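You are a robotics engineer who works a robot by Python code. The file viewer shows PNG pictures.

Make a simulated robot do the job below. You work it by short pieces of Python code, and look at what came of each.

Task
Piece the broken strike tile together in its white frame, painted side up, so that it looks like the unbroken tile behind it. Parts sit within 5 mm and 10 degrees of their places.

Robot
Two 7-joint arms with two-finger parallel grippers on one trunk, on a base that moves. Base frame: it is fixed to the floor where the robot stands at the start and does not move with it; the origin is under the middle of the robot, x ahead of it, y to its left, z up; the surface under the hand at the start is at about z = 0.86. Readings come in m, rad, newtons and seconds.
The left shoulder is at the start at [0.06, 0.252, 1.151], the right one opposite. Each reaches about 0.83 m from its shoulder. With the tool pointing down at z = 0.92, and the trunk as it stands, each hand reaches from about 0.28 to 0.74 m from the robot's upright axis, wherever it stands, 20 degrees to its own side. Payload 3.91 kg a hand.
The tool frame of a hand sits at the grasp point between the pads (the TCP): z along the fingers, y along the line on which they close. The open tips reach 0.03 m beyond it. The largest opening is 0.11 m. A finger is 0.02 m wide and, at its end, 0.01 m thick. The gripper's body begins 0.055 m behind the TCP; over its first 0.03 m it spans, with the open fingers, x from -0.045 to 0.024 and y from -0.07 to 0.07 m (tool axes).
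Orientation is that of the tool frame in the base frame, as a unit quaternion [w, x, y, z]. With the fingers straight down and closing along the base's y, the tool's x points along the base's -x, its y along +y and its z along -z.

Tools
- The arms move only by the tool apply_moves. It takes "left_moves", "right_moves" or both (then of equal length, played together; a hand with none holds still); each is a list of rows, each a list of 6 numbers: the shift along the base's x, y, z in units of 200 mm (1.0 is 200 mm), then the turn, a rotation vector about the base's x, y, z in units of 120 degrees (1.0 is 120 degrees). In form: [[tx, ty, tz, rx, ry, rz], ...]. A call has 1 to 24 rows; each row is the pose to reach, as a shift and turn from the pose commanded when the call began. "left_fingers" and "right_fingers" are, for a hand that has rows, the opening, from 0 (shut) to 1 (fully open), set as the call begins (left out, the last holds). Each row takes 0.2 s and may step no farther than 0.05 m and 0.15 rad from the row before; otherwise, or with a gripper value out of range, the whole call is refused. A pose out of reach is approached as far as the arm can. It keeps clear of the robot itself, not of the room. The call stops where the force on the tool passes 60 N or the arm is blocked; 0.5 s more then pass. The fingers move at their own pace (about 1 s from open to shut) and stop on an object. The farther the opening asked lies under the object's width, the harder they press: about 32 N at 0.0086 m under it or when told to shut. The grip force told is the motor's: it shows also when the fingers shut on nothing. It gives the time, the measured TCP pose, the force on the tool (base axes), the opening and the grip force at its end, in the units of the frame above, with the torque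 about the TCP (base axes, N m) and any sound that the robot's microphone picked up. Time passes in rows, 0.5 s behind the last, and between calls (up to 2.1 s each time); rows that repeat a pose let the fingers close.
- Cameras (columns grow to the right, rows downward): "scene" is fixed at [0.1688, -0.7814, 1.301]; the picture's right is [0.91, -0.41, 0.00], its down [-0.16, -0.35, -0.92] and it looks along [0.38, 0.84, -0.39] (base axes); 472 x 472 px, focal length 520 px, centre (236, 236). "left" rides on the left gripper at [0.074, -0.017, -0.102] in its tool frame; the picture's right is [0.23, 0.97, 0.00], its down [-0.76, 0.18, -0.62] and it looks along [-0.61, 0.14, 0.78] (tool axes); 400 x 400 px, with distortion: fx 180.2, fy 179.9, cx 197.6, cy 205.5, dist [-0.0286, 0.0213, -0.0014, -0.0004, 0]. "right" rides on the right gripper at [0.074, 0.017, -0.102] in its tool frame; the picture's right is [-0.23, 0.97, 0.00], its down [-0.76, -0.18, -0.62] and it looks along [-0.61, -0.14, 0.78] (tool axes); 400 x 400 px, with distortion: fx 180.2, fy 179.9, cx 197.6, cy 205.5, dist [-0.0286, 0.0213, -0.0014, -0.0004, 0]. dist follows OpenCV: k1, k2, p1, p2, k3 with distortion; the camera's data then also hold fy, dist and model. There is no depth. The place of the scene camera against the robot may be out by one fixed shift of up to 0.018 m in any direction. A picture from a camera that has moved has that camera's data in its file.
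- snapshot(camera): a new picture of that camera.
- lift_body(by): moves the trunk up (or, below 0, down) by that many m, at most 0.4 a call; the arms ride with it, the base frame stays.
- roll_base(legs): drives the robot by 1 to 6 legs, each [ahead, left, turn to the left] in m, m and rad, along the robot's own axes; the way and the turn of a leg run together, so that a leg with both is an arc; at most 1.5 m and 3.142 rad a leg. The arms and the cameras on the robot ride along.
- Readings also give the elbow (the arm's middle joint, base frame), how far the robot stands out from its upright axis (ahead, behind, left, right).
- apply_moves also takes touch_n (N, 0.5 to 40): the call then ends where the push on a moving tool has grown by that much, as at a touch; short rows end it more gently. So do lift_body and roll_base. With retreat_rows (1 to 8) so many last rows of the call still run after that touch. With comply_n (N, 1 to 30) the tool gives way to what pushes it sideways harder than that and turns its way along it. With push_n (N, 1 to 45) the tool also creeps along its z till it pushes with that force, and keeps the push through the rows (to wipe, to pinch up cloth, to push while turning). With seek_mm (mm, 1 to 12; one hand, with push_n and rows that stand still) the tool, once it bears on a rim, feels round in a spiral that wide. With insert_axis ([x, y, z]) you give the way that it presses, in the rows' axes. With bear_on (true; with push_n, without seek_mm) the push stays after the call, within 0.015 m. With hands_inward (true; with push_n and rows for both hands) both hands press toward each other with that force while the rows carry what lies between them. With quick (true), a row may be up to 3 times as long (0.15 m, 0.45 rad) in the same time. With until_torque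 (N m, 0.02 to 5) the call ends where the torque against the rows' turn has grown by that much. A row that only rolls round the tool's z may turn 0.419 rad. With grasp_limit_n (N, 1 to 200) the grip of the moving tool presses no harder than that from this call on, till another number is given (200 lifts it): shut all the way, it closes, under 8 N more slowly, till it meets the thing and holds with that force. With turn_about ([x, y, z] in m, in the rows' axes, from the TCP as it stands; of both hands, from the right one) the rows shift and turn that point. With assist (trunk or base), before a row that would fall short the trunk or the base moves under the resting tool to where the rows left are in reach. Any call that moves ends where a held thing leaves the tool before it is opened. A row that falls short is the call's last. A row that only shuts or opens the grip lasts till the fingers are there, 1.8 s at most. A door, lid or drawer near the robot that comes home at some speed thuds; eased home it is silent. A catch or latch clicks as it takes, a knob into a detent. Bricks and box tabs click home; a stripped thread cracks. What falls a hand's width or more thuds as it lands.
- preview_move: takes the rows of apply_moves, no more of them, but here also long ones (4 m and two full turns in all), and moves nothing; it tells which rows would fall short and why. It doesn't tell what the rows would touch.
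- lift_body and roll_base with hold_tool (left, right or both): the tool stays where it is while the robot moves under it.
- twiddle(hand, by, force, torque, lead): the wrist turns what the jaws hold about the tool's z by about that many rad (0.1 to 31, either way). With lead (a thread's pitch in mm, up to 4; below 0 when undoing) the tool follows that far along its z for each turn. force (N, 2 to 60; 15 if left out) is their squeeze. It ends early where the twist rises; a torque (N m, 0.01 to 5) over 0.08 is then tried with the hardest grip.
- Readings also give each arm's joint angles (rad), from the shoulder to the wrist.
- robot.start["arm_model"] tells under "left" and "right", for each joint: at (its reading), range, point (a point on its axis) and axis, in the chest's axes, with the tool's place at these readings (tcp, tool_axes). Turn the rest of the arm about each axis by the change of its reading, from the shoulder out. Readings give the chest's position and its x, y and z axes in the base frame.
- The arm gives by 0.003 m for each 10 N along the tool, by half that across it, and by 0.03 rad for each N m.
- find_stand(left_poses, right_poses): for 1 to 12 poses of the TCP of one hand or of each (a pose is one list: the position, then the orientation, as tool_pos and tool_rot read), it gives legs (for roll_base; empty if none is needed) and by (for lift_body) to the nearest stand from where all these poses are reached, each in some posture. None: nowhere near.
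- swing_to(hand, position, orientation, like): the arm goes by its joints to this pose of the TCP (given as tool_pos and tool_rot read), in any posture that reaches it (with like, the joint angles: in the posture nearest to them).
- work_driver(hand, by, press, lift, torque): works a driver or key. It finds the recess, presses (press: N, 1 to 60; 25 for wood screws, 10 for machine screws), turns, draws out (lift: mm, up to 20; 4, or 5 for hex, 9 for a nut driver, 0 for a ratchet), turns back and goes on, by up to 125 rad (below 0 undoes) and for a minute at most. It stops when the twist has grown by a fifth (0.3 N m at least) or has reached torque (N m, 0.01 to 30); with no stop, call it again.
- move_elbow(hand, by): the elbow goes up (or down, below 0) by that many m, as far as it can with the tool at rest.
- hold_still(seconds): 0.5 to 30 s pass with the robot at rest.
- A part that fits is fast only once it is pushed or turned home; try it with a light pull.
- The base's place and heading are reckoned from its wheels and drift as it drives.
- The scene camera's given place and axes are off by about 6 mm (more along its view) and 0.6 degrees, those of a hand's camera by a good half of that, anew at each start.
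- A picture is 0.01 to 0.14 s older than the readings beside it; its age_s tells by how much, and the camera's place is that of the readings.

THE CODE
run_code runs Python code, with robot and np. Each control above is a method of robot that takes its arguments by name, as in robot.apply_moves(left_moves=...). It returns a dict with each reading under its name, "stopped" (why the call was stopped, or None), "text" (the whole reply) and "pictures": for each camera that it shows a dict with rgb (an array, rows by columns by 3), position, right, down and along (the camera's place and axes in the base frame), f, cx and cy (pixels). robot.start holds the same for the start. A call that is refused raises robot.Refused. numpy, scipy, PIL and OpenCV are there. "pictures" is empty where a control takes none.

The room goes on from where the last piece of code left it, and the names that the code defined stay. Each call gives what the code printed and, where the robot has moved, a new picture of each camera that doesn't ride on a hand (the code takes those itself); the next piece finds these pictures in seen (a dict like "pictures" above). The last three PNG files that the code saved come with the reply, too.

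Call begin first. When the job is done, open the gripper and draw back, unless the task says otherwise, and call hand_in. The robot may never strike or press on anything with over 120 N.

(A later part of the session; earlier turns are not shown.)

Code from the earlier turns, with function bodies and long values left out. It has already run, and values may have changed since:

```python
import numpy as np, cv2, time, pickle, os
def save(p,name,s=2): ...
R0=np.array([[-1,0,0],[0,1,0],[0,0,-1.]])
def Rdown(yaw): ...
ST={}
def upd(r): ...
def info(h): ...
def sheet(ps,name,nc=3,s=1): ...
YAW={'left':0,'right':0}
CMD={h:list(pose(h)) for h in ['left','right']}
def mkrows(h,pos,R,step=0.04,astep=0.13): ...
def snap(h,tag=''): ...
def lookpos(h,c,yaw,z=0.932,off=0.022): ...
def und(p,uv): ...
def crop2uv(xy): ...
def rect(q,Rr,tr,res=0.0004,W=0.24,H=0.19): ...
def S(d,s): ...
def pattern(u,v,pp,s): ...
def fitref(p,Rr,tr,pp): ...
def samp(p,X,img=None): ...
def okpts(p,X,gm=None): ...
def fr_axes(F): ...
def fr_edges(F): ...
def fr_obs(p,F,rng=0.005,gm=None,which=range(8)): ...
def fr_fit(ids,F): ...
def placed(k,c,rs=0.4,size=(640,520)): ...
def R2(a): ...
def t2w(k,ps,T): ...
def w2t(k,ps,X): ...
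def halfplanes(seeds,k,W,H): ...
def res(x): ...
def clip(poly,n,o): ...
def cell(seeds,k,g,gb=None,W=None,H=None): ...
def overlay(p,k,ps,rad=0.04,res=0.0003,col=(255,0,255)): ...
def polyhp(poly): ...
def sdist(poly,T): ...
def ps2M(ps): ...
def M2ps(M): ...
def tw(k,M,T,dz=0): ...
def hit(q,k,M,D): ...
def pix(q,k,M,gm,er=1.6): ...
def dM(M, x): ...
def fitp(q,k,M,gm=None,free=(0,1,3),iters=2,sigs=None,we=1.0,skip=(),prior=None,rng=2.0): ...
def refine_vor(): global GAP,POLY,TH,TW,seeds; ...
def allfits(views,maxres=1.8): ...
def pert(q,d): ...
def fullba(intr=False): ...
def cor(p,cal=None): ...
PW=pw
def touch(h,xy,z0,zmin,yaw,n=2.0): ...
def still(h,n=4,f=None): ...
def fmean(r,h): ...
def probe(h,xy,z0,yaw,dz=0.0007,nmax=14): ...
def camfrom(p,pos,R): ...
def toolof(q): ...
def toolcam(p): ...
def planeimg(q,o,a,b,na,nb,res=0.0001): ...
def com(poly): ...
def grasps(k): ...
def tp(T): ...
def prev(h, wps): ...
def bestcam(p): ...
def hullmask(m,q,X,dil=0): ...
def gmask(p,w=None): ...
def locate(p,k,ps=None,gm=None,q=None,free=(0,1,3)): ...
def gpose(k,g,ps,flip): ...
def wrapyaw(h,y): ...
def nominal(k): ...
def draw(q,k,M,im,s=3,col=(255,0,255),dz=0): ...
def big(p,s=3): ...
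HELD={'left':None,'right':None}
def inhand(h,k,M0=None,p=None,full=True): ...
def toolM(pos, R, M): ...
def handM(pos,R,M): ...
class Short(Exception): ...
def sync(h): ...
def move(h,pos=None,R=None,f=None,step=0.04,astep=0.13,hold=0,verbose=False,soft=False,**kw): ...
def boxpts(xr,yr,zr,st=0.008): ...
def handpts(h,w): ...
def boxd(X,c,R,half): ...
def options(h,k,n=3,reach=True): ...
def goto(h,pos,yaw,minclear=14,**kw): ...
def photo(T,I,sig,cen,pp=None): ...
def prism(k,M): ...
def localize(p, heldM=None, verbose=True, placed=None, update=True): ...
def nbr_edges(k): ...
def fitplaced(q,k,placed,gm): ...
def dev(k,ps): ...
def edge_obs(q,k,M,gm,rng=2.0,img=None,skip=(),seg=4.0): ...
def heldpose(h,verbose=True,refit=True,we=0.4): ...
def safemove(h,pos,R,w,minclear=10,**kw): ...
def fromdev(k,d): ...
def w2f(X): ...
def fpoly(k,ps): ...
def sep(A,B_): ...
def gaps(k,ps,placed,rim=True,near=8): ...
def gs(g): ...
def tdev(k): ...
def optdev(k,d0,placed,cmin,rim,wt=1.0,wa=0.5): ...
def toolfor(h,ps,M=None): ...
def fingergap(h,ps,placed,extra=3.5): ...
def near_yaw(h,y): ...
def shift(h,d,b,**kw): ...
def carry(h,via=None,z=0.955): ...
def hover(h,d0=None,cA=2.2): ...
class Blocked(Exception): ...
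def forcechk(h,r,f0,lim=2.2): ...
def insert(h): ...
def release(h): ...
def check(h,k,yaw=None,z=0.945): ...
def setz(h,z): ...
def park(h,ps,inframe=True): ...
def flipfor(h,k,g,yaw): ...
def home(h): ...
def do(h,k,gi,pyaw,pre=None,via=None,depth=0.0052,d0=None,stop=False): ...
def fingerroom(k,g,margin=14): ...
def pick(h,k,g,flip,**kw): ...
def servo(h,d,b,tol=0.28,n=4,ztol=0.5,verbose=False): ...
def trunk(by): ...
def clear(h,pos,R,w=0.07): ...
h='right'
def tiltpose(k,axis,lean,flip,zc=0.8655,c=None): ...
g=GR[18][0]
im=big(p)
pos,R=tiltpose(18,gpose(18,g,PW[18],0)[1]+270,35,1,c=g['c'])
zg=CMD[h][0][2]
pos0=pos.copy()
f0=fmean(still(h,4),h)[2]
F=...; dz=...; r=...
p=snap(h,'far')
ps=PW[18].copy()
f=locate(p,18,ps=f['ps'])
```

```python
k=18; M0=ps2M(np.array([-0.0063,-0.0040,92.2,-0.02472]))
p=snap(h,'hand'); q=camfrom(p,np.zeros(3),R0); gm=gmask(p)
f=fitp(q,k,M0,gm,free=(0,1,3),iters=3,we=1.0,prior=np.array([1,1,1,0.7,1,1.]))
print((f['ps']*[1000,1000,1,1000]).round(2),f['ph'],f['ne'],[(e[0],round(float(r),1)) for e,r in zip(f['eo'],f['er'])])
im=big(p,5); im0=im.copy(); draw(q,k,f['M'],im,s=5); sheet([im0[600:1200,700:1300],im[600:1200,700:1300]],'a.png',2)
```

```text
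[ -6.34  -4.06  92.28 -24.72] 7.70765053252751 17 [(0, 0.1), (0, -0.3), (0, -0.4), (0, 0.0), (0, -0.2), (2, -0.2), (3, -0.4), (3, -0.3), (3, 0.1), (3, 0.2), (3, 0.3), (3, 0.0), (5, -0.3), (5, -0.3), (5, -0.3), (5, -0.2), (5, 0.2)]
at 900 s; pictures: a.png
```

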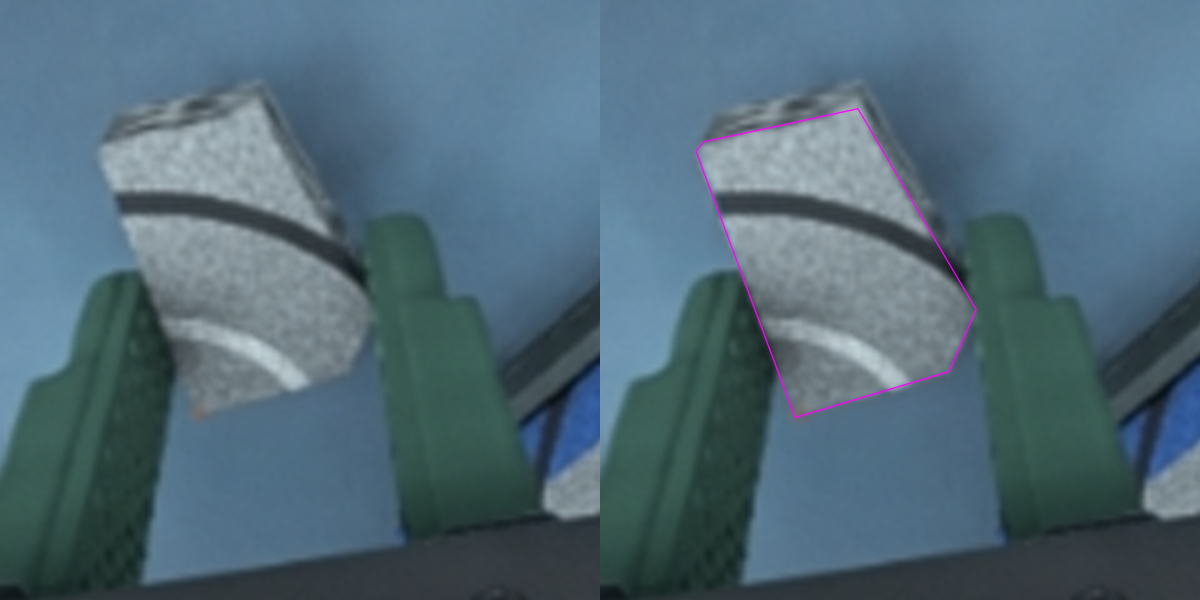

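```python
HELD[h]['M']=f['M']
def inhand(h,k,M0=None,p=None,full=True):
    p=snap(h,'hand') if p is None else p; q=camfrom(p,np.zeros(3),R0); gm=gmask(p); M0=HELD[h]['M'] if M0 is None else M0
    f=fitp(q,k,M0,gm,free=(0,1),we=0,iters=1,prior=np.array([1.5,1.5,1,2,2,2.])); f=fitp(q,k,f['M'],gm,free=(0,1,3),iters=3,we=0.7)
    f6=fitp(q,k,f['M'],gm,free=(0,1,2,3,4,5),iters=2) if full else None
    def s(f): return '(%.2f %.2f z %.2f) a %.2f ph %.1f ne %d er %.2f'%(f['ps'][0]*1000,f['ps'][1]*1000,f['ps'][3]*1000,f['ps'][2],f['ph'],f['ne'],f['er'].std() if f['ne'] else 0)
    print('  inhand',s(f),('| free: '+s(f6)+' normal '+str(np.degrees(f6['M'][0][:2,2]).round(1))) if full else '','w',p['w'])
    return f,f6,p,q
def heldpose(h,verbose=True,refit=True,we=0.4):
    p=snap(h,'place'); k=HELD[h]['k']; M=HELD[h]['M']
    f=fitp(camfrom(p,np.zeros(3),R0),k,M,gmask(p),free=(0,1,3),iters=2,we=we,prior=np.array([1,1,1,1.,1,1])*(0.15 if k in (9,18) else 1)); M=f['M']
    assert f['ph']<14,('in-hand fit',f['ph'])
    q,pl=localize(p,M,verbose=verbose); tp_,tR_=toolof(q); ps=M2ps(toolM(tp_,tR_,M))
    return ps,q,pl,p,M
carry(h,via=(0.45,-0.04)); hover(h); insert(h); im=release(h); save(im,'a.png',1)
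home('right')
options('left',4,3,False); options('left',3,3,False); options('left',5,2,False)
```

```text
plan 18 final [-0.22 -0.82 -0.21] 11:1.12 1:0.59 7:0.99 | A [ 2.43  1.2  -0.18] 11:4.44 1:3.12 7:3.13 | B [ 0.49 -0.55 -0.2 ] 11:1.87 1:1.28 7:1.29 | finger gap -13.1 depth 5.3 release at 6.3
  servo (-0.6 -0.0 0.0 z-0.6) (-0.7 -0.1 0.2 z0.2) (-0.7 -0.1 0.2 z0.1) (0.3 -0.4 0.1 z-0.0)
     dev [ 2.71  0.77 -0.09] b 19.45 gaps 11:4.49 1:3.45 7:2.68 | moved 
  servo (1.6 1.6 0.1 z0.0) (-0.3 0.2 -0.4 z0.5) (-0.2 0.3 0.2 z0.2)
     dev [ 0.33 -0.29 -0.04] b 7.69 gaps 11:1.94 1:1.16 7:1.50 | moved 
  servo (1.6 0.3 -0.4 z-0.3) (0.2 -0.3 0.1 z-0.6) (-0.7 0.1 0.2 z0.3) (0.2 -0.2 0.1 z-0.1)
     dev [ 0.01 -1.05 -0.09] b 6.21 gaps 11:1.20 1:0.89 7:0.74 | moved 
  force [-0.1  0.2  0.5]
   piece 11 dev [-0.23 -0.84  0.46] chg [ 0.15 -0.41  0.12]
   piece 1 dev [ 0.24 -0.53 -0.21] chg [-0.11  0.04  0.02]
   piece 7 dev [-1.06 -0.55 -0.04] chg [-0.09  0.11  0.14]
   piece 17 dev [-0.49 -0.85  0.42] chg [-0.27 -0.11  0.12]
   piece 18 dev [ 0.39 -0.89 -0.46] chg [ 0.38  0.17 -0.37]
  placed 18 z -0.5 normal [1.1 1.3] gaps 11:1.73 1:1.26 7:0.66
4 g 0 flip 0 sc 7.2 pick yaw 252 place yaw 235 clear (132, 134) 
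4 g 0 flip 1 sc 7.2 pick yaw 72 place yaw 55 clear (133, 181) 
4 g 1 flip 0 sc 6.0 pick yaw 21 place yaw 4 clear (118, 169) 
4 g 1 flip 1 sc 6.0 pick yaw 201 place yaw 184 clear (118, 135) 
4 g 2 flip 0 sc 4.5 pick yaw 150 place yaw 133 clear (116, 148) 
4 g 2 flip 1 sc 4.5 pick yaw -30 place yaw -47 clear (143, 173) 
3 g 0 flip 0 sc 2.0 pick yaw 197 place yaw 179 clear (249, 150) 
3 g 0 flip 1 sc 2.0 pick yaw 17 place yaw -1 clear (249, 208) 
3 g 1 flip 0 sc 1.8 pick yaw 33 place yaw 15 clear (248, 212) 
3 g 1 flip 1 sc 1.8 pick yaw 213 place yaw 195 clear (248, 155) 
3 g 2 flip 0 sc 0.0 pick yaw 96 place yaw 77 clear (213, 210) 
3 g 2 flip 1 sc 0.0 pick yaw 276 place yaw 257 clear (244, 210) 
5 g 0 flip 0 sc 5.3 pick yaw 298 place yaw 103 clear (217, 120) 
5 g 0 flip 1 sc 5.3 pick yaw 118 place yaw 283 clear (165, 120) 
5 g 1 flip 0 sc 3.8 pick yaw 178 place yaw -16 clear (201, 86) 
5 g 1 flip 1 sc 3.8 pick yaw -2 place yaw 164 clear (200, 104)
at 924 s; pictures: scene, a.png
```

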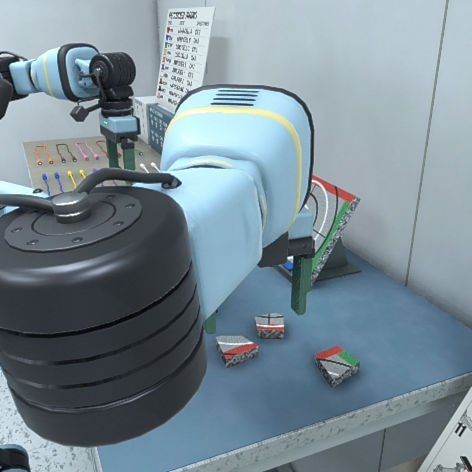

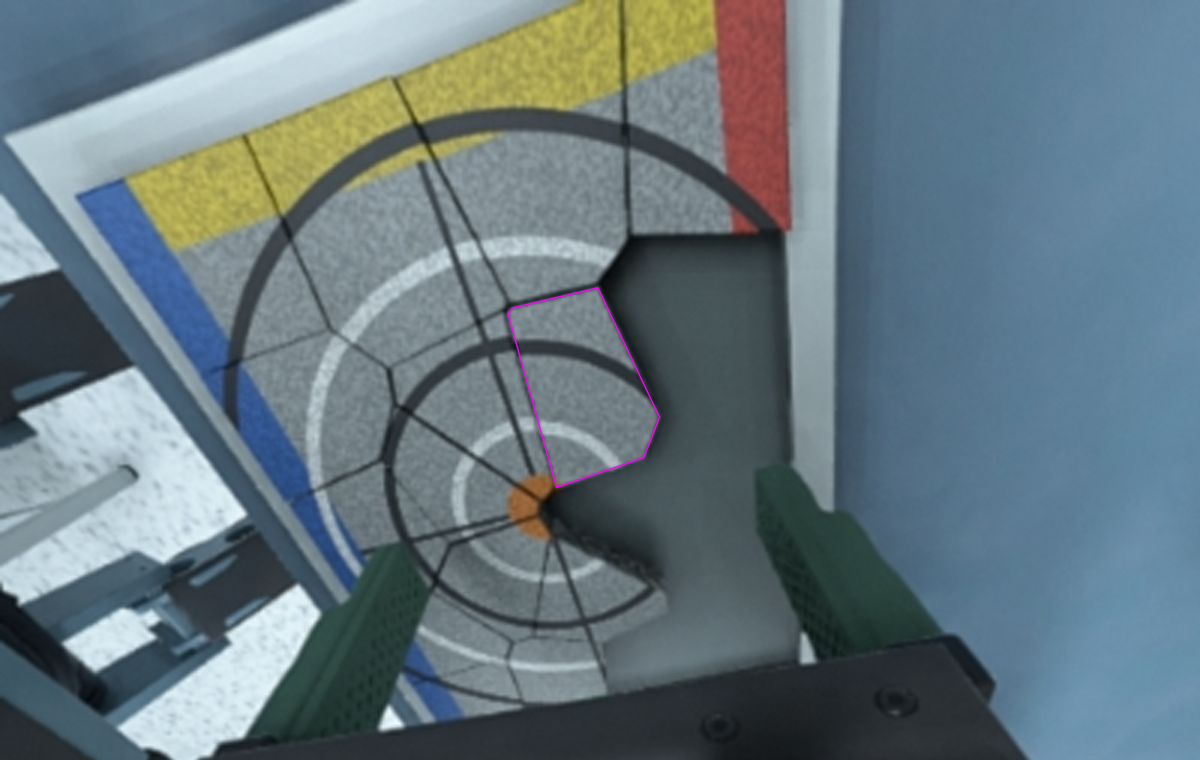

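```python
do('left',4,1,4,via=(0.47,0.15))
```

```text
seen 4 [ 0.37  0.92 -0.12  0.  ] ph 8.1 ne 23 er 0.22
  before closing: F [ 0.2   0.05 -0.1 ] vision dz -0.06 0.04 hand [ -2.75   5.42  -5.49 -24.96]
  closed w 54.0 (exp 54.9) grip 11.8 [-0.1   0.25  0.24] None
  inhand (-2.92 6.57 z -24.96) a -4.76 ph 8.1 ne 16 er 0.23  w 0.054
  lifted F [ 0.12 -0.08 -0.45]
  inhand (-2.94 6.56 z -24.96) a -4.76 ph 8.0 ne 15 er 0.38 | free: (-2.93 6.57 z -24.95) a -4.53 ph 8.0 ne 15 er 0.35 normal [ 0.9 -0.1] w 0.054
  plan 4 final [-0.14 -0.77 -0.3 ] 2:1.73 7:1.71 9:1.06 16:0.68 18:0.58 | A [1.94 4.1  0.25] 2:6.97 7:6.31 9:5.22 16:3.00 18:2.99 | B [ 0.48  0.53 -0.14] 2:3.16 7:2.99 9:2.17 16:1.27 18:1.27 | finger gap -12.7 depth 5.0 release at 6.0
  servo (0.2 -0.4 -0.2 z-0.1) (0.4 0.3 0.2 z0.6) (0.1 -0.5 0.2 z0.3) (0.0 -0.5 0.2 z0.1) (0.3 0.5 0.2 z-0.1) (0.5 0.5 -0.4 z-0.4) (-0.1 -0.5 -0.3 z0.2)
     dev [ 1.87  3.61 -0.07] b 19.68 gaps 2:6.57 7:5.88 9:4.80 16:2.55 18:2.93 | moved 
  servo (1.2 3.6 0.4 z-0.4) (-0.2 0.3 0.1 z0.1)
     dev [ 0.29  0.79 -0.08] b 7.63 gaps 2:3.29 7:2.93 9:2.38 16:1.62 18:1.10 | moved 
  servo (1.4 1.1 0.2 z0.2) (-0.3 -0.3 0.2 z-0.1) (-0.3 -0.3 0.2 z-0.1) (-0.3 -0.3 0.1 z-0.1)
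     dev [-0.45 -1.09 -0.17] b 5.97 gaps 2:1.30 7:1.22 9:0.79 16:0.73 18:0.21 | moved 
  force [ 0.4 -0.1  0.1]
   piece 2 dev [-1.04 -1.06 -0.51] chg [-0.18  0.   -0.04]
   piece 7 dev [-1.02 -0.56 -0.22] chg [ 0.05 -0.01 -0.18]
   piece 9 dev [-0.55 -0.66  0.69] chg [-0.15 -0.05 -0.02]
   piece 6 dev [-1.08 -0.77  0.22] chg [-0.09 -0.38 -0.18]
   piece 16 dev [-0.73 -1.1   0.18] chg [-0.07 -0.08 -0.11]
   piece 18 dev [ 0.08 -1.19 -0.26] chg [-0.31 -0.31  0.2 ]
   piece 4 dev [-0.27 -1.25 -0.64] chg [ 0.18 -0.15 -0.46]
  placed 4 z -0.2 normal [1. 0.] gaps 2:1.33 7:1.27 9:0.69 16:0.30 18:0.67
at 957 s; pictures: scene, b.png, a.png
```

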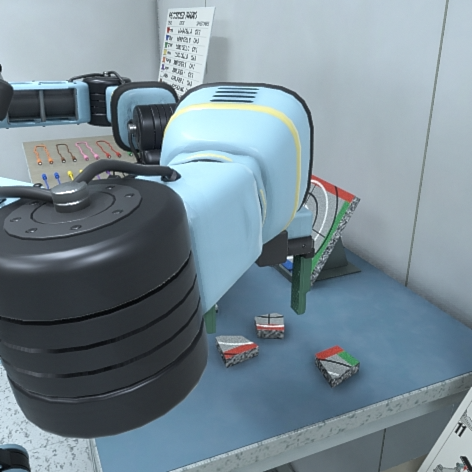

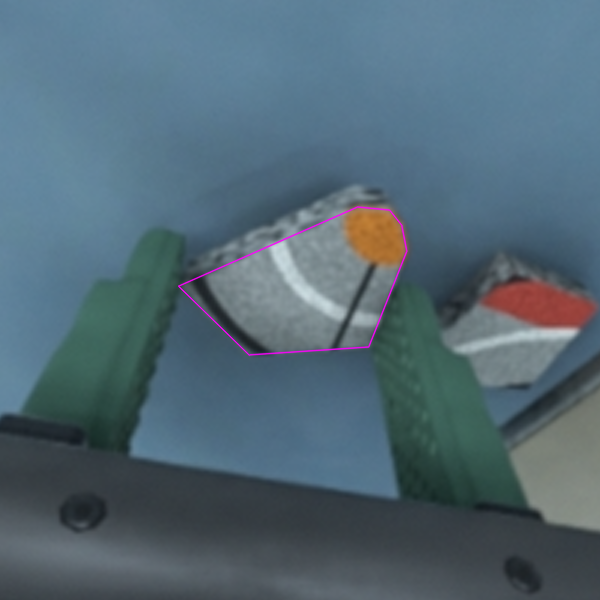

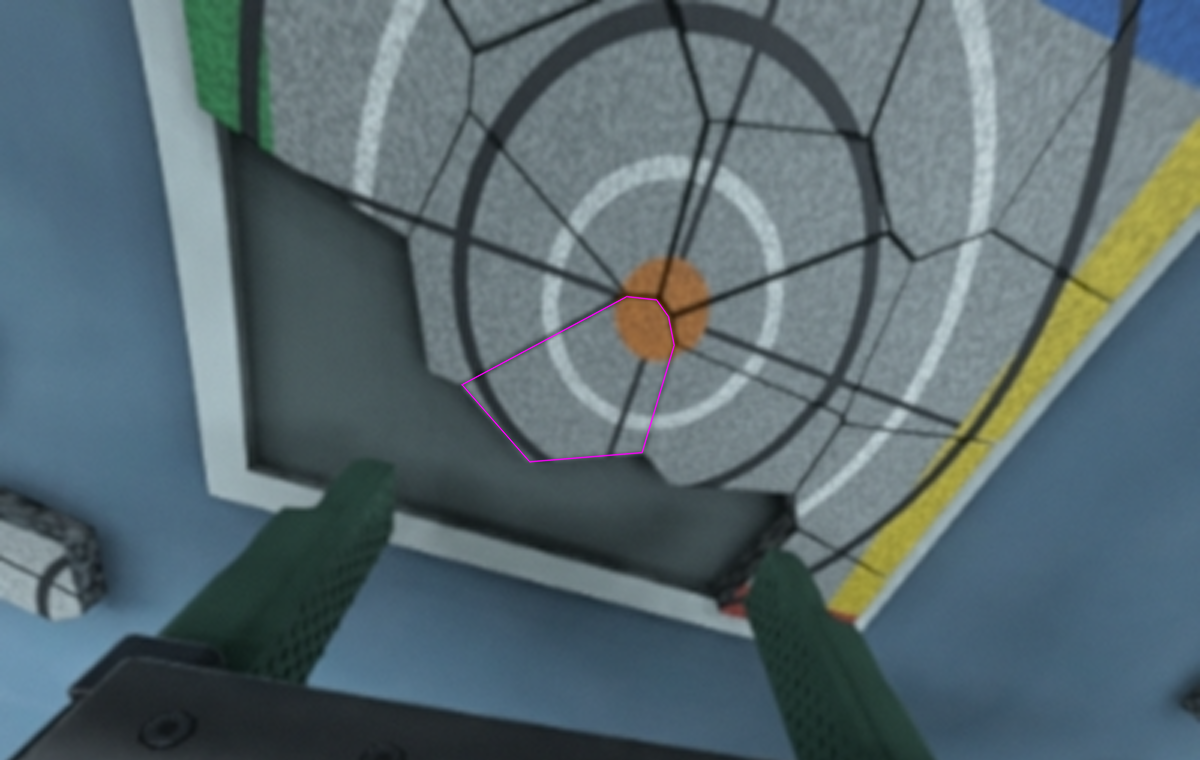

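```python
do('left',3,0,-1)
os.replace('a.png','c.png')
do('left',5,1,-16,pre=(0.47,0.28),via=(0.47,0.2))
home('left')
options('right',14,3,False); options('right',12,3,False); options('right',15,2,False)
```

```text
seen 3 [0.88 0.09 0.25 0.  ] ph 4.7 ne 32 er 0.13
  before closing: F [-0.17 -0.51  0.35] vision dz 0.85 0.49 hand [ -8.72  -4.04  -0.03 -25.74]
  closed w 51.8 (exp 52.7) grip 12.3 [ 0.04 -0.07  0.06] None
  inhand (-8.90 -3.23 z -25.74) a 0.02 ph 4.8 ne 19 er 0.18  w 0.0518
  lifted F [-0.17 -0.2  -0.61]
  inhand (-8.96 -3.24 z -25.74) a -0.02 ph 5.2 ne 18 er 0.15 | free: (-8.80 -3.22 z -26.16) a 0.03 ph 5.2 ne 18 er 0.14 normal [-0.2 -0.5] w 0.0518
  plan 3 final [-1.19 -0.8   0.  ] 6:1.00 16:0.75 R:1.98 | A [0.76 0.94 0.18] 6:3.16 16:3.14 | B [-0.69 -0.59  0.04] 6:1.31 16:1.29 R:1.47 | finger gap -15.8 depth 4.3 release at 5.3
  servo (0.2 -0.6 -0.2 z-0.2) (0.1 -0.7 -0.1 z-0.0) (0.5 0.4 -0.1 z-0.3) (0.1 -0.4 -0.1 z0.3)
     dev [0.88 0.51 0.08] b 19.77 gaps 6:2.71 16:3.09 R:-0.13 | moved 18:(0.3 0.5 -0.9)
  servo (1.7 2.4 0.5 z0.3) (-0.1 0.0 -0.1 z-0.2)
     dev [-0.83 -0.59 -0.05] b 7.27 gaps 6:1.58 16:1.15 R:1.61 | moved 
  servo (1.3 0.0 0.1 z-0.7) (-0.5 -0.2 0.0 z0.5) (-0.5 -0.2 0.1 z0.4) (-0.2 0.6 0.1 z0.1) (0.1 -0.1 0.1 z-0.2)
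     dev [-1.11 -0.85  0.07] b 5.10 gaps 6:1.35 16:0.82 R:1.88 | moved 18:(0.4 0.3 -0.5)
  force [-0.2  0.2 -0.2]
   piece 9 dev [-0.57 -0.68  0.65] chg [-0.02 -0.02 -0.04]
   piece 6 dev [-1.1  -0.83  0.15] chg [-0.02 -0.06 -0.07]
   piece 16 dev [-0.83 -1.12  0.12] chg [-0.1  -0.02 -0.06]
   piece 3 dev [-1.06 -0.82  0.03] chg [ 0.06  0.04 -0.04]
  placed 3 z -0.6 normal [-1.1  0.2] gaps 6:1.11 16:0.99 R:1.84
  seen 5 [ 0.5  -0.46 -0.17  0.  ] ph 5.3 ne 31 er 0.24
  before closing: F [ 0.17 -0.04 -0.15] vision dz 0.63 -0.17 hand [  6.83   3.68  14.97 -25.67]
  closed w 43.0 (exp 43.9) grip 12.5 [ 0.08  0.08 -0.02] None
  inhand (6.91 3.20 z -25.67) a 15.10 ph 5.5 ne 19 er 0.25  w 0.043
  lifted F [ 0.08 -0.28 -0.51]
  inhand (6.90 3.24 z -25.67) a 15.08 ph 5.9 ne 18 er 0.42 | free: (7.11 3.58 z -26.51) a 13.55 ph 5.9 ne 17 er 0.25 normal [-1.9  2.4] w 0.043
  plan 5 final [-0.21 -0.82 -0.02] 1:0.59 17:1.26 18:1.47 T:1.51 | A [ 2.28  1.5  -0.01] 1:3.97 17:3.09 18:3.09 | B [ 0.49 -0.6  -0.01] 1:1.29 17:1.89 18:1.51 T:1.29 | finger gap -11.8 depth 4.3 release at 5.3
  servo (-0.3 -0.4 0.1 z-0.4) (-0.2 -0.6 0.1 z-0.1) (-0.3 -0.6 0.1 z-0.1) (0.5 -0.3 -0.4 z-0.1) (0.3 -0.3 0.1 z0.6)
     dev [2.63 1.23 0.08] b 20.08 gaps 1:4.19 17:3.38 18:2.74 T:-0.56 | moved 
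  servo (2.5 2.7 0.0 z-0.1) (-0.3 -0.2 0.1 z-0.8) (-0.2 -0.2 0.1 z0.1)
     dev [ 0.27 -0.76  0.12] b 7.56 gaps 1:1.14 17:1.76 18:1.33 T:1.41 | moved 9:(-0.1 -0.2 -0.5)
  servo (0.5 0.2 -0.4 z0.1) (0.5 0.2 -0.4 z0.1) (-0.6 0.6 0.2 z-0.2) (-0.0 -0.6 0.0 z-0.6) (0.5 0.3 0.1 z0.3) (0.5 0.3 0.1 z0.3) (-0.9 -0.3 0.1 z-0.0)
     dev [-1.12 -1.12  0.13] b 5.31 gaps 1:-0.17 17:0.52 18:1.32 T:1.77 | moved 9:(0.0 -0.3 -0.5) 3:(0.2 0.1 0.6)
  force [ 0.6 -0.1 -0. ]
   piece 1 dev [ 0.18 -0.78 -0.25] chg [-0.06 -0.25 -0.03]
   piece 17 dev [-0.4  -0.9   0.32] chg [ 0.09 -0.06 -0.1 ]
   piece 18 dev [ 0.18 -1.11 -0.54] chg [ 0.1   0.08 -0.27]
   piece 4 dev [-0.27 -1.27 -0.44] chg [ 0.   -0.03  0.2 ]
   piece 5 dev [-0.7  -0.34 -0.17] chg [ 0.42  0.78 -0.3 ]
  placed 5 z -0.1 normal [1.4 0.5] gaps 1:0.66 17:0.53 18:1.96 T:1.00
14 g 0 flip 0 sc 5.0 pick yaw -209 place yaw -91 clear (91, 191) 
14 g 0 flip 1 sc 5.0 pick yaw -29 place yaw -271 clear (91, 218) 
14 g 1 flip 0 sc 4.3 pick yaw -61 place yaw 56 clear (90, 223) 
14 g 1 flip 1 sc 4.3 pick yaw -241 place yaw -124 clear (90, 223) 
14 g 2 flip 0 sc 4.0 pick yaw -5 place yaw -248 clear (101, 230) 
14 g 2 flip 1 sc 4.0 pick yaw -185 place yaw -68 clear (101, 177) 
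12 g 0 flip 0 sc 3.7 pick yaw -25 place yaw 55 clear (177, 303) 
12 g 0 flip 1 sc 3.7 pick yaw -205 place yaw -125 clear (177, 272) 
12 g 1 flip 0 sc 2.7 pick yaw -172 place yaw -91 clear (163, 258) 
12 g 1 flip 1 sc 2.7 pick yaw 8 place yaw -271 clear (184, 314) 
12 g 2 flip 0 sc 2.4 pick yaw -277 place yaw -197 clear (177, 296) 
12 g 2 flip 1 sc 2.4 pick yaw -97 place yaw -17 clear (166, 296) 
15 g 0 flip 0 sc 3.0 pick yaw -278 place yaw -17 clear (184, 190) 
15 g 0 flip 1 sc 3.0 pick yaw -98 place yaw -197 clear (131, 190) 
15 g 1 flip 0 sc 3.0 pick yaw -165 place yaw -263 clear (174, 149) 
15 g 1 flip 1 sc 3.0 pick yaw 15 place yaw -83 clear (173, 202)
at 1039 s; pictures: scene, c.png, b.png, a.png
```

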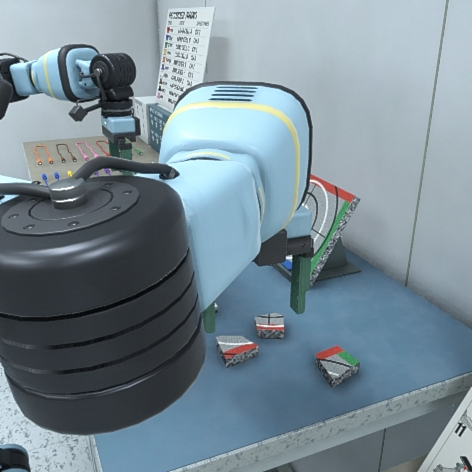

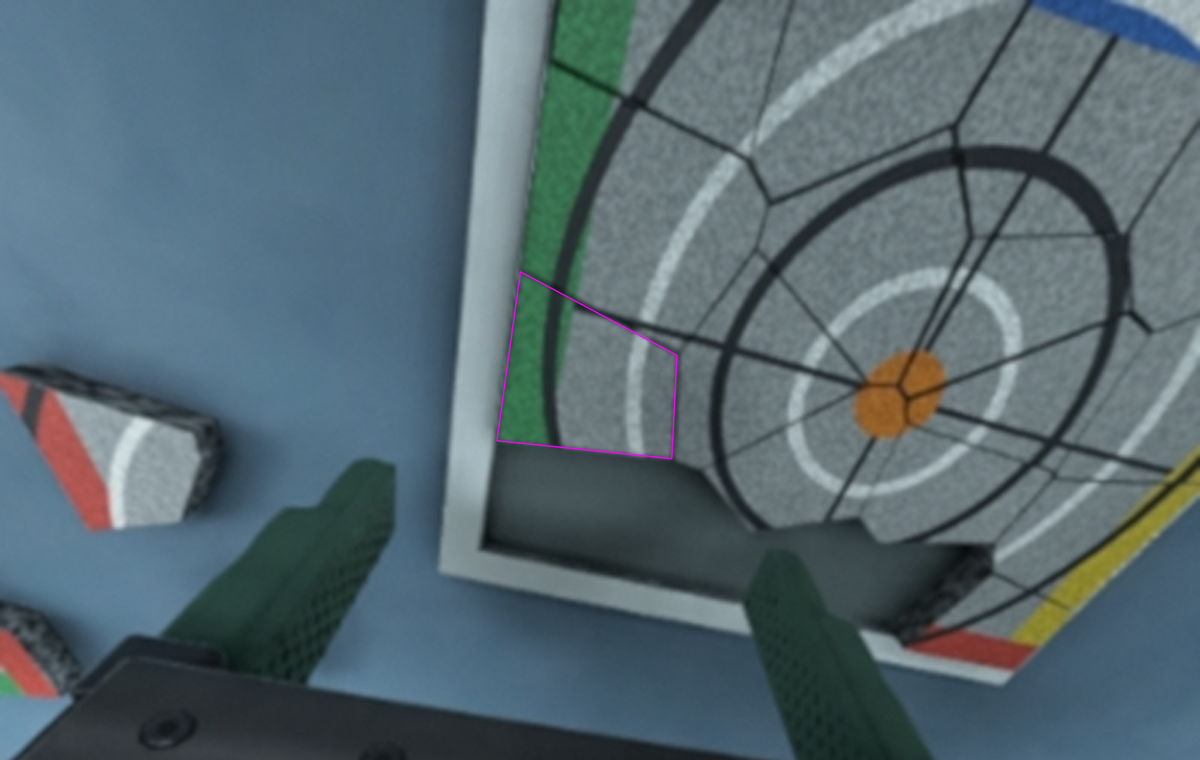

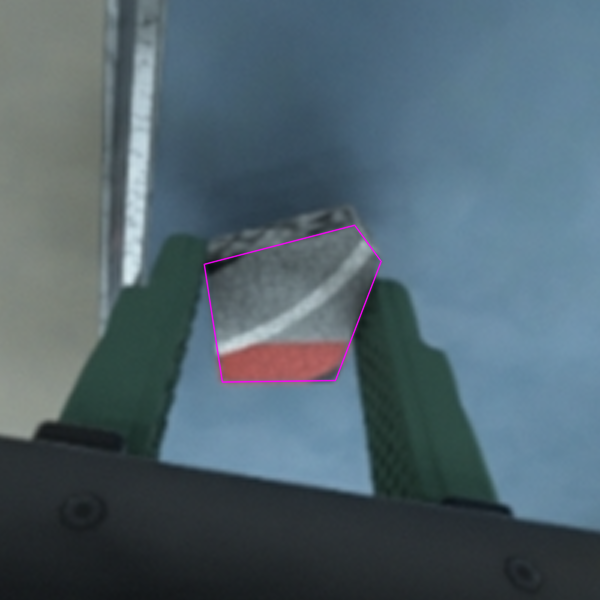

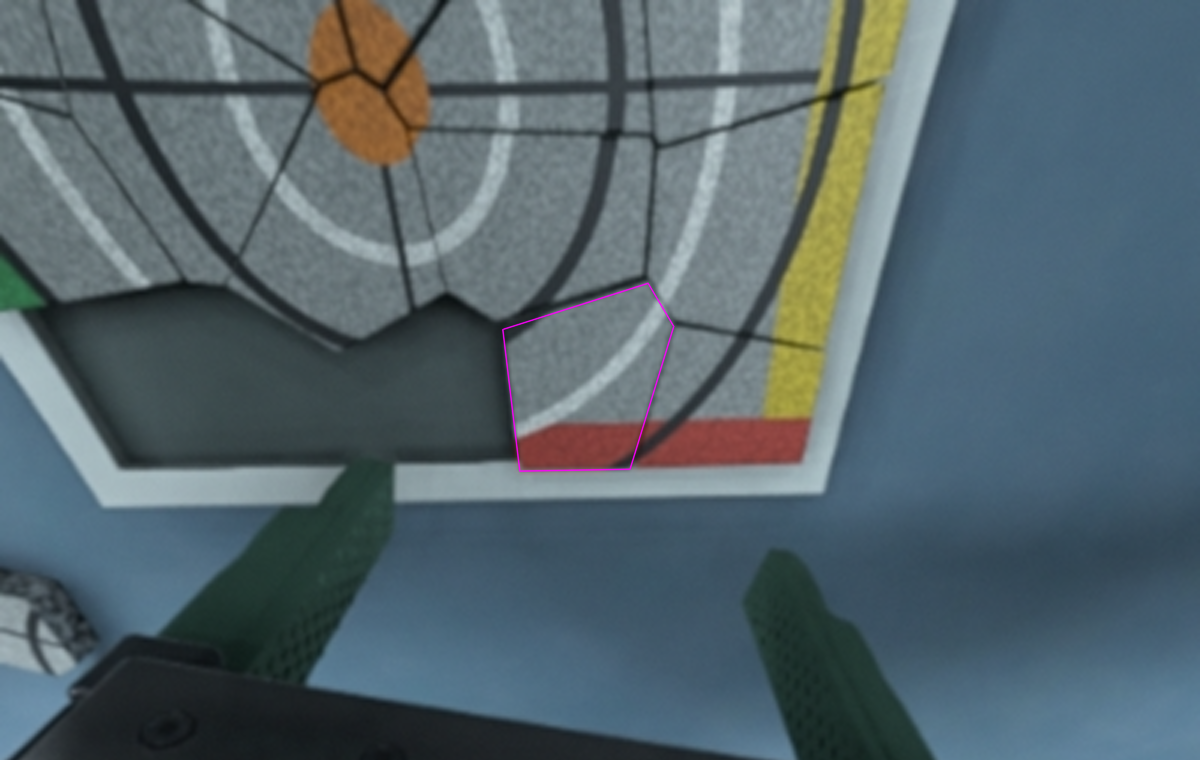

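```python
do('right',14,0,-91,pre=(0.46,-0.22))
os.replace('a.png','c.png')
do('right',12,0,-125,pre=(0.43,-0.2))
```

```text
seen 14 [-0.99 -0.33  0.01  0.  ] ph 6.9 ne 29 er 0.18
  before closing: F [ 0.02 -0.24  0.18] vision dz 1.14 0.77 hand [  3.31   3.6   90.23 -25.75]
  closed w 46.9 (exp 47.1) grip 11.3 [-0.32  0.18  0.02] None
  inhand (3.33 3.68 z -25.75) a 90.07 ph 7.8 ne 15 er 0.23  w 0.0469
  lifted F [-0.01  0.01 -0.58]
  inhand (3.34 3.68 z -25.75) a 90.07 ph 8.7 ne 13 er 0.46 | free: (3.22 3.70 z -25.61) a 90.00 ph 8.6 ne 13 er 0.48 normal [-0.1  0.5] w 0.0469
  plan 14 final [-0.74 -1.07  0.  ] 18:0.66 4:1.38 5:1.02 T:1.76 | A [ 1.25  1.6  -0.17] 18:3.99 4:3.10 5:3.10 | B [-0.31 -0.6  -0.01] 18:1.29 4:1.64 5:1.46 T:1.29 | finger gap -15.3 depth 4.2 release at 5.2
  servo (-0.8 -0.6 -0.1 z0.4) (-0.5 0.5 -0.1 z-0.4) (0.1 -0.7 -0.1 z0.4) (0.4 0.3 0.5 z0.1) (-0.2 -0.5 -0.1 z-0.4) (0.3 0.5 -0.2 z-0.4) (-0.2 -0.3 -0.1 z0.3)
     dev [ 1.09  1.3  -0.26] b 19.75 gaps 18:3.74 4:2.92 5:3.13 T:-0.69 | moved 
  servo (1.5 1.8 0.2 z-0.4) (-0.4 0.2 -0.3 z0.4) (-0.4 0.2 -0.3 z0.4) (0.7 -0.1 0.2 z-0.1) (-0.4 0.2 0.2 z-0.3) (-0.3 0.3 0.2 z-0.3)
     dev [-0.6  -0.28  0.2 ] b 7.23 gaps 18:1.26 4:1.99 5:1.39 T:0.91 | moved 
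  servo (1.1 0.5 -0.3 z0.2) (-0.3 -0.0 -0.3 z0.1) (-0.2 -0.0 0.2 z-0.3)
     dev [-0.99 -1.08  0.17] b 4.97 gaps 18:0.43 4:1.42 5:0.95 T:1.72 | moved 
  force [-0.1  0.3  0.2]
   piece 18 dev [ 0.11 -1.09 -0.47] chg [-0.07  0.02  0.07]
   piece 4 dev [-0.34 -1.24 -0.48] chg [-0.07  0.04 -0.04]
   piece 5 dev [-0.97 -0.51  0.08] chg [-0.27 -0.17  0.25]
   piece 14 dev [-0.92 -1.13  0.19] chg [ 0.06 -0.05  0.02]
  placed 14 z 0.6 normal [-0.  -0.7] gaps 18:0.52 4:1.27 5:1.13 T:1.76
  seen 12 [-0.47 -1.01  0.08  0.  ] ph 6.5 ne 33 er 0.13
  before closing: F [ 0.12 -0.17 -0.07] vision dz 0.12 0.13 hand [ -4.91  -4.5  123.6  -24.52]
  closed w 53.3 (exp 53.8) grip 11.3 [0.04 0.12 0.06] None
  inhand (-4.90 -3.74 z -24.52) a 123.93 ph 6.6 ne 22 er 0.15  w 0.0533
  lifted F [-0.06 -0.22 -0.77]
  inhand (-4.78 -3.74 z -24.52) a 123.82 ph 6.9 ne 22 er 0.30 | free: (-4.62 -3.79 z -24.83) a 123.92 ph 6.8 ne 22 er 0.30 normal [-0.2  0.3] w 0.0533
  plan 12 final [-0.97 -1.07  0.  ] 16:1.15 4:0.87 3:1.79 14:1.03 T:1.76 | A [0.8  0.87 0.17] 16:3.30 4:3.43 3:3.15 14:3.13 | B [-0.73 -0.72 -0.02] 16:1.52 4:1.30 3:1.76 14:1.33 T:1.40 | finger gap -13.4 depth 5.5 release at 6.5
  servo (-1.5 0.3 -0.0 z0.0) (0.5 -0.1 -0.0 z-0.2) (0.4 -0.1 -0.0 z-0.1) (0.4 -0.1 0.0 z-0.1)
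     dev [1.23 0.75 0.17] b 19.40 gaps 16:3.23 4:3.48 3:2.98 14:3.43 T:-0.13 | moved 
  servo (1.0 2.2 0.1 z0.4) (0.2 0.1 0.2 z-0.1)
     dev [-0.53 -0.64  0.15] b 7.42 gaps 16:1.65 4:1.28 3:1.83 14:1.43 T:1.27 | moved 
  servo (-0.0 -0.5 0.1 z-0.2) (-0.0 -0.4 0.1 z-0.2) (-0.1 0.4 0.1 z-0.2) (-0.1 0.4 0.1 z0.6) (-0.0 0.4 -0.3 z0.1) (0.1 0.4 -0.3 z-0.0) (0.1 0.4 0.2 z-0.2)
     dev [-0.86 -0.7   0.17] b 6.24 gaps 16:1.56 4:1.10 3:1.82 14:1.09 T:1.33 | moved 
  force [-0.2  0.  -0.3]
   piece 4 dev [-0.25 -1.24 -0.63] chg [ 0.09 -0.01 -0.15]
   piece 5 dev [-0.94 -0.44  0.03] chg [ 0.03  0.07 -0.06]
   piece 14 dev [-0.78 -1.05  0.27] chg [0.14 0.08 0.08]
   piece 12 dev [-0.9  -1.02  0.08] chg [-0.04 -0.32 -0.09]
  placed 12 z 0.2 normal [1.8 0. ] gaps 16:1.22 4:0.87 3:1.69 14:0.95 T:1.69
at 1115 s; pictures: scene, c.png, b.png, a.png
```

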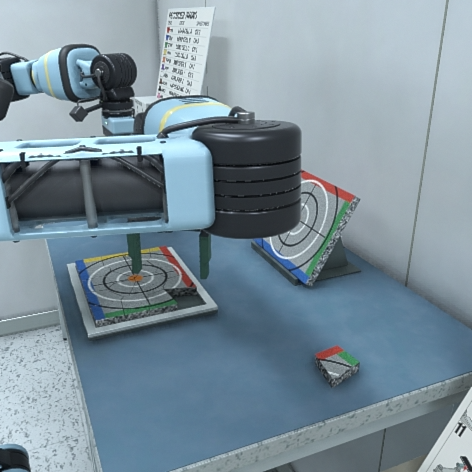

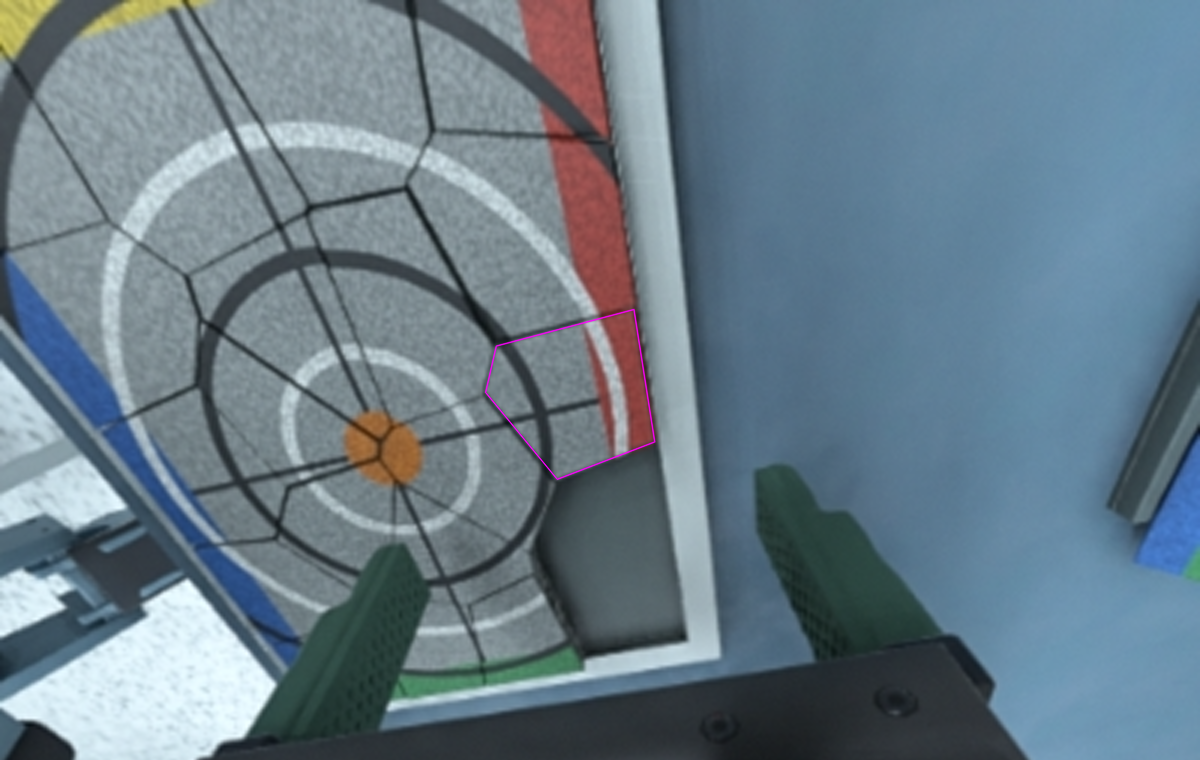

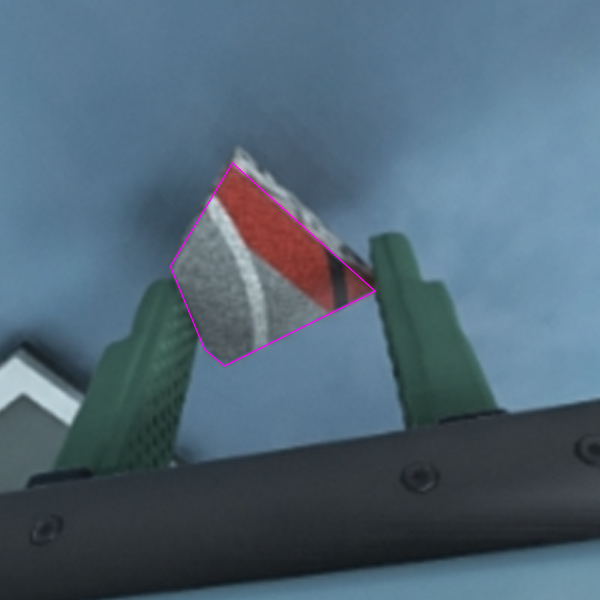

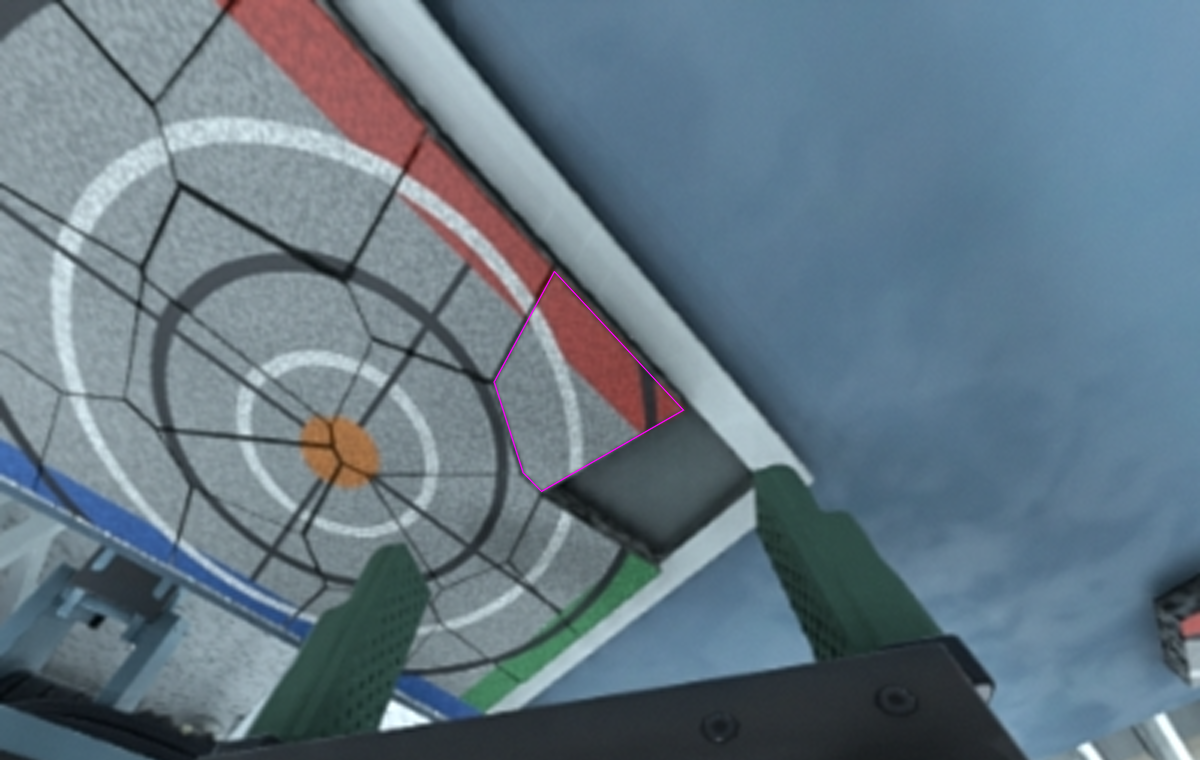

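```python
do('right',15,1,-83,pre=(0.47,-0.27),via=(0.46,-0.2),d0=[-0.8,-0.6,0])
```

```text
seen 15 [-0.58 -0.22 -0.22  0.  ] ph 6.4 ne 39 er 0.18
  before closing: F [ 0.   -0.21  0.01] vision dz 0.90 0.24 hand [  8.17  -1.7   82.3  -24.76]
  closed w 48.0 (exp 48.6) grip 11.7 [0.06 0.06 0.08] None
  inhand (8.10 -1.49 z -24.76) a 82.06 ph 6.3 ne 23 er 0.23  w 0.048
  lifted F [-0.05 -0.47 -0.95]
  inhand (8.08 -1.45 z -24.76) a 82.13 ph 6.4 ne 22 er 0.33 | free: (8.08 -1.44 z -24.80) a 82.08 ph 6.4 ne 22 er 0.33 normal [0.  0.2] w 0.048
  plan 15 final [-0.8 -0.6  0. ] 16:1.56 3:1.30 12:1.08 R:1.59 T:1.30 | A [1.86 1.58 0.04] 16:4.95 3:3.10 12:3.09 | B [-0.6  -0.59  0.02] 16:1.70 3:1.28 12:1.29 R:1.38 T:1.28 | finger gap -13.1 depth 5.2 release at 6.2
  servo (-0.6 -0.0 -0.0 z0.5) (0.3 -0.5 -0.0 z0.1) (-0.6 -0.0 -0.0 z-0.2) (0.3 -0.3 -0.0 z0.5)
     dev [ 2.12  1.27 -0.01] b 20.05 gaps 16:4.78 3:2.74 12:3.32 R:-1.33 T:-0.57 | moved 
  servo (2.0 2.7 0.1 z-1.2) (-0.3 -0.3 -0.1 z0.4) (-0.2 -0.3 -0.0 z0.3)
     dev [-0.84 -0.86 -0.  ] b 7.79 gaps 16:1.22 3:1.04 12:0.97 R:1.64 T:1.56 | moved 
  servo (1.2 -0.1 -0.1 z0.2) (0.1 0.3 -0.0 z-0.1) (0.2 0.4 -0.1 z-0.0) (0.1 0.4 -0.0 z-0.0) (-0.8 -0.4 0.4 z0.3) (-0.1 0.1 -0.1 z-0.1)
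     dev [-0.93 -0.49 -0.07] b 6.16 gaps 16:1.44 3:1.40 12:0.83 R:1.69 T:1.16 | moved 
  force [-0.   0.2 -0.1]
   piece 16 dev [-0.71 -1.1   0.14] chg [0.12 0.02 0.02]
   piece 3 dev [-0.99 -0.68  0.23] chg [0.07 0.13 0.2 ]
   piece 12 dev [-0.89 -0.97  0.12] chg [0.01 0.05 0.04]
   piece 15 dev [-0.9 -0.5  0.1] chg [ 0.03 -0.01  0.17]
  placed 15 z -1.1 normal [-0.2  0.1] gaps 16:1.47 3:1.24 12:0.99 R:1.66 T:1.15
at 1153 s; pictures: scene, b.png, a.png
```

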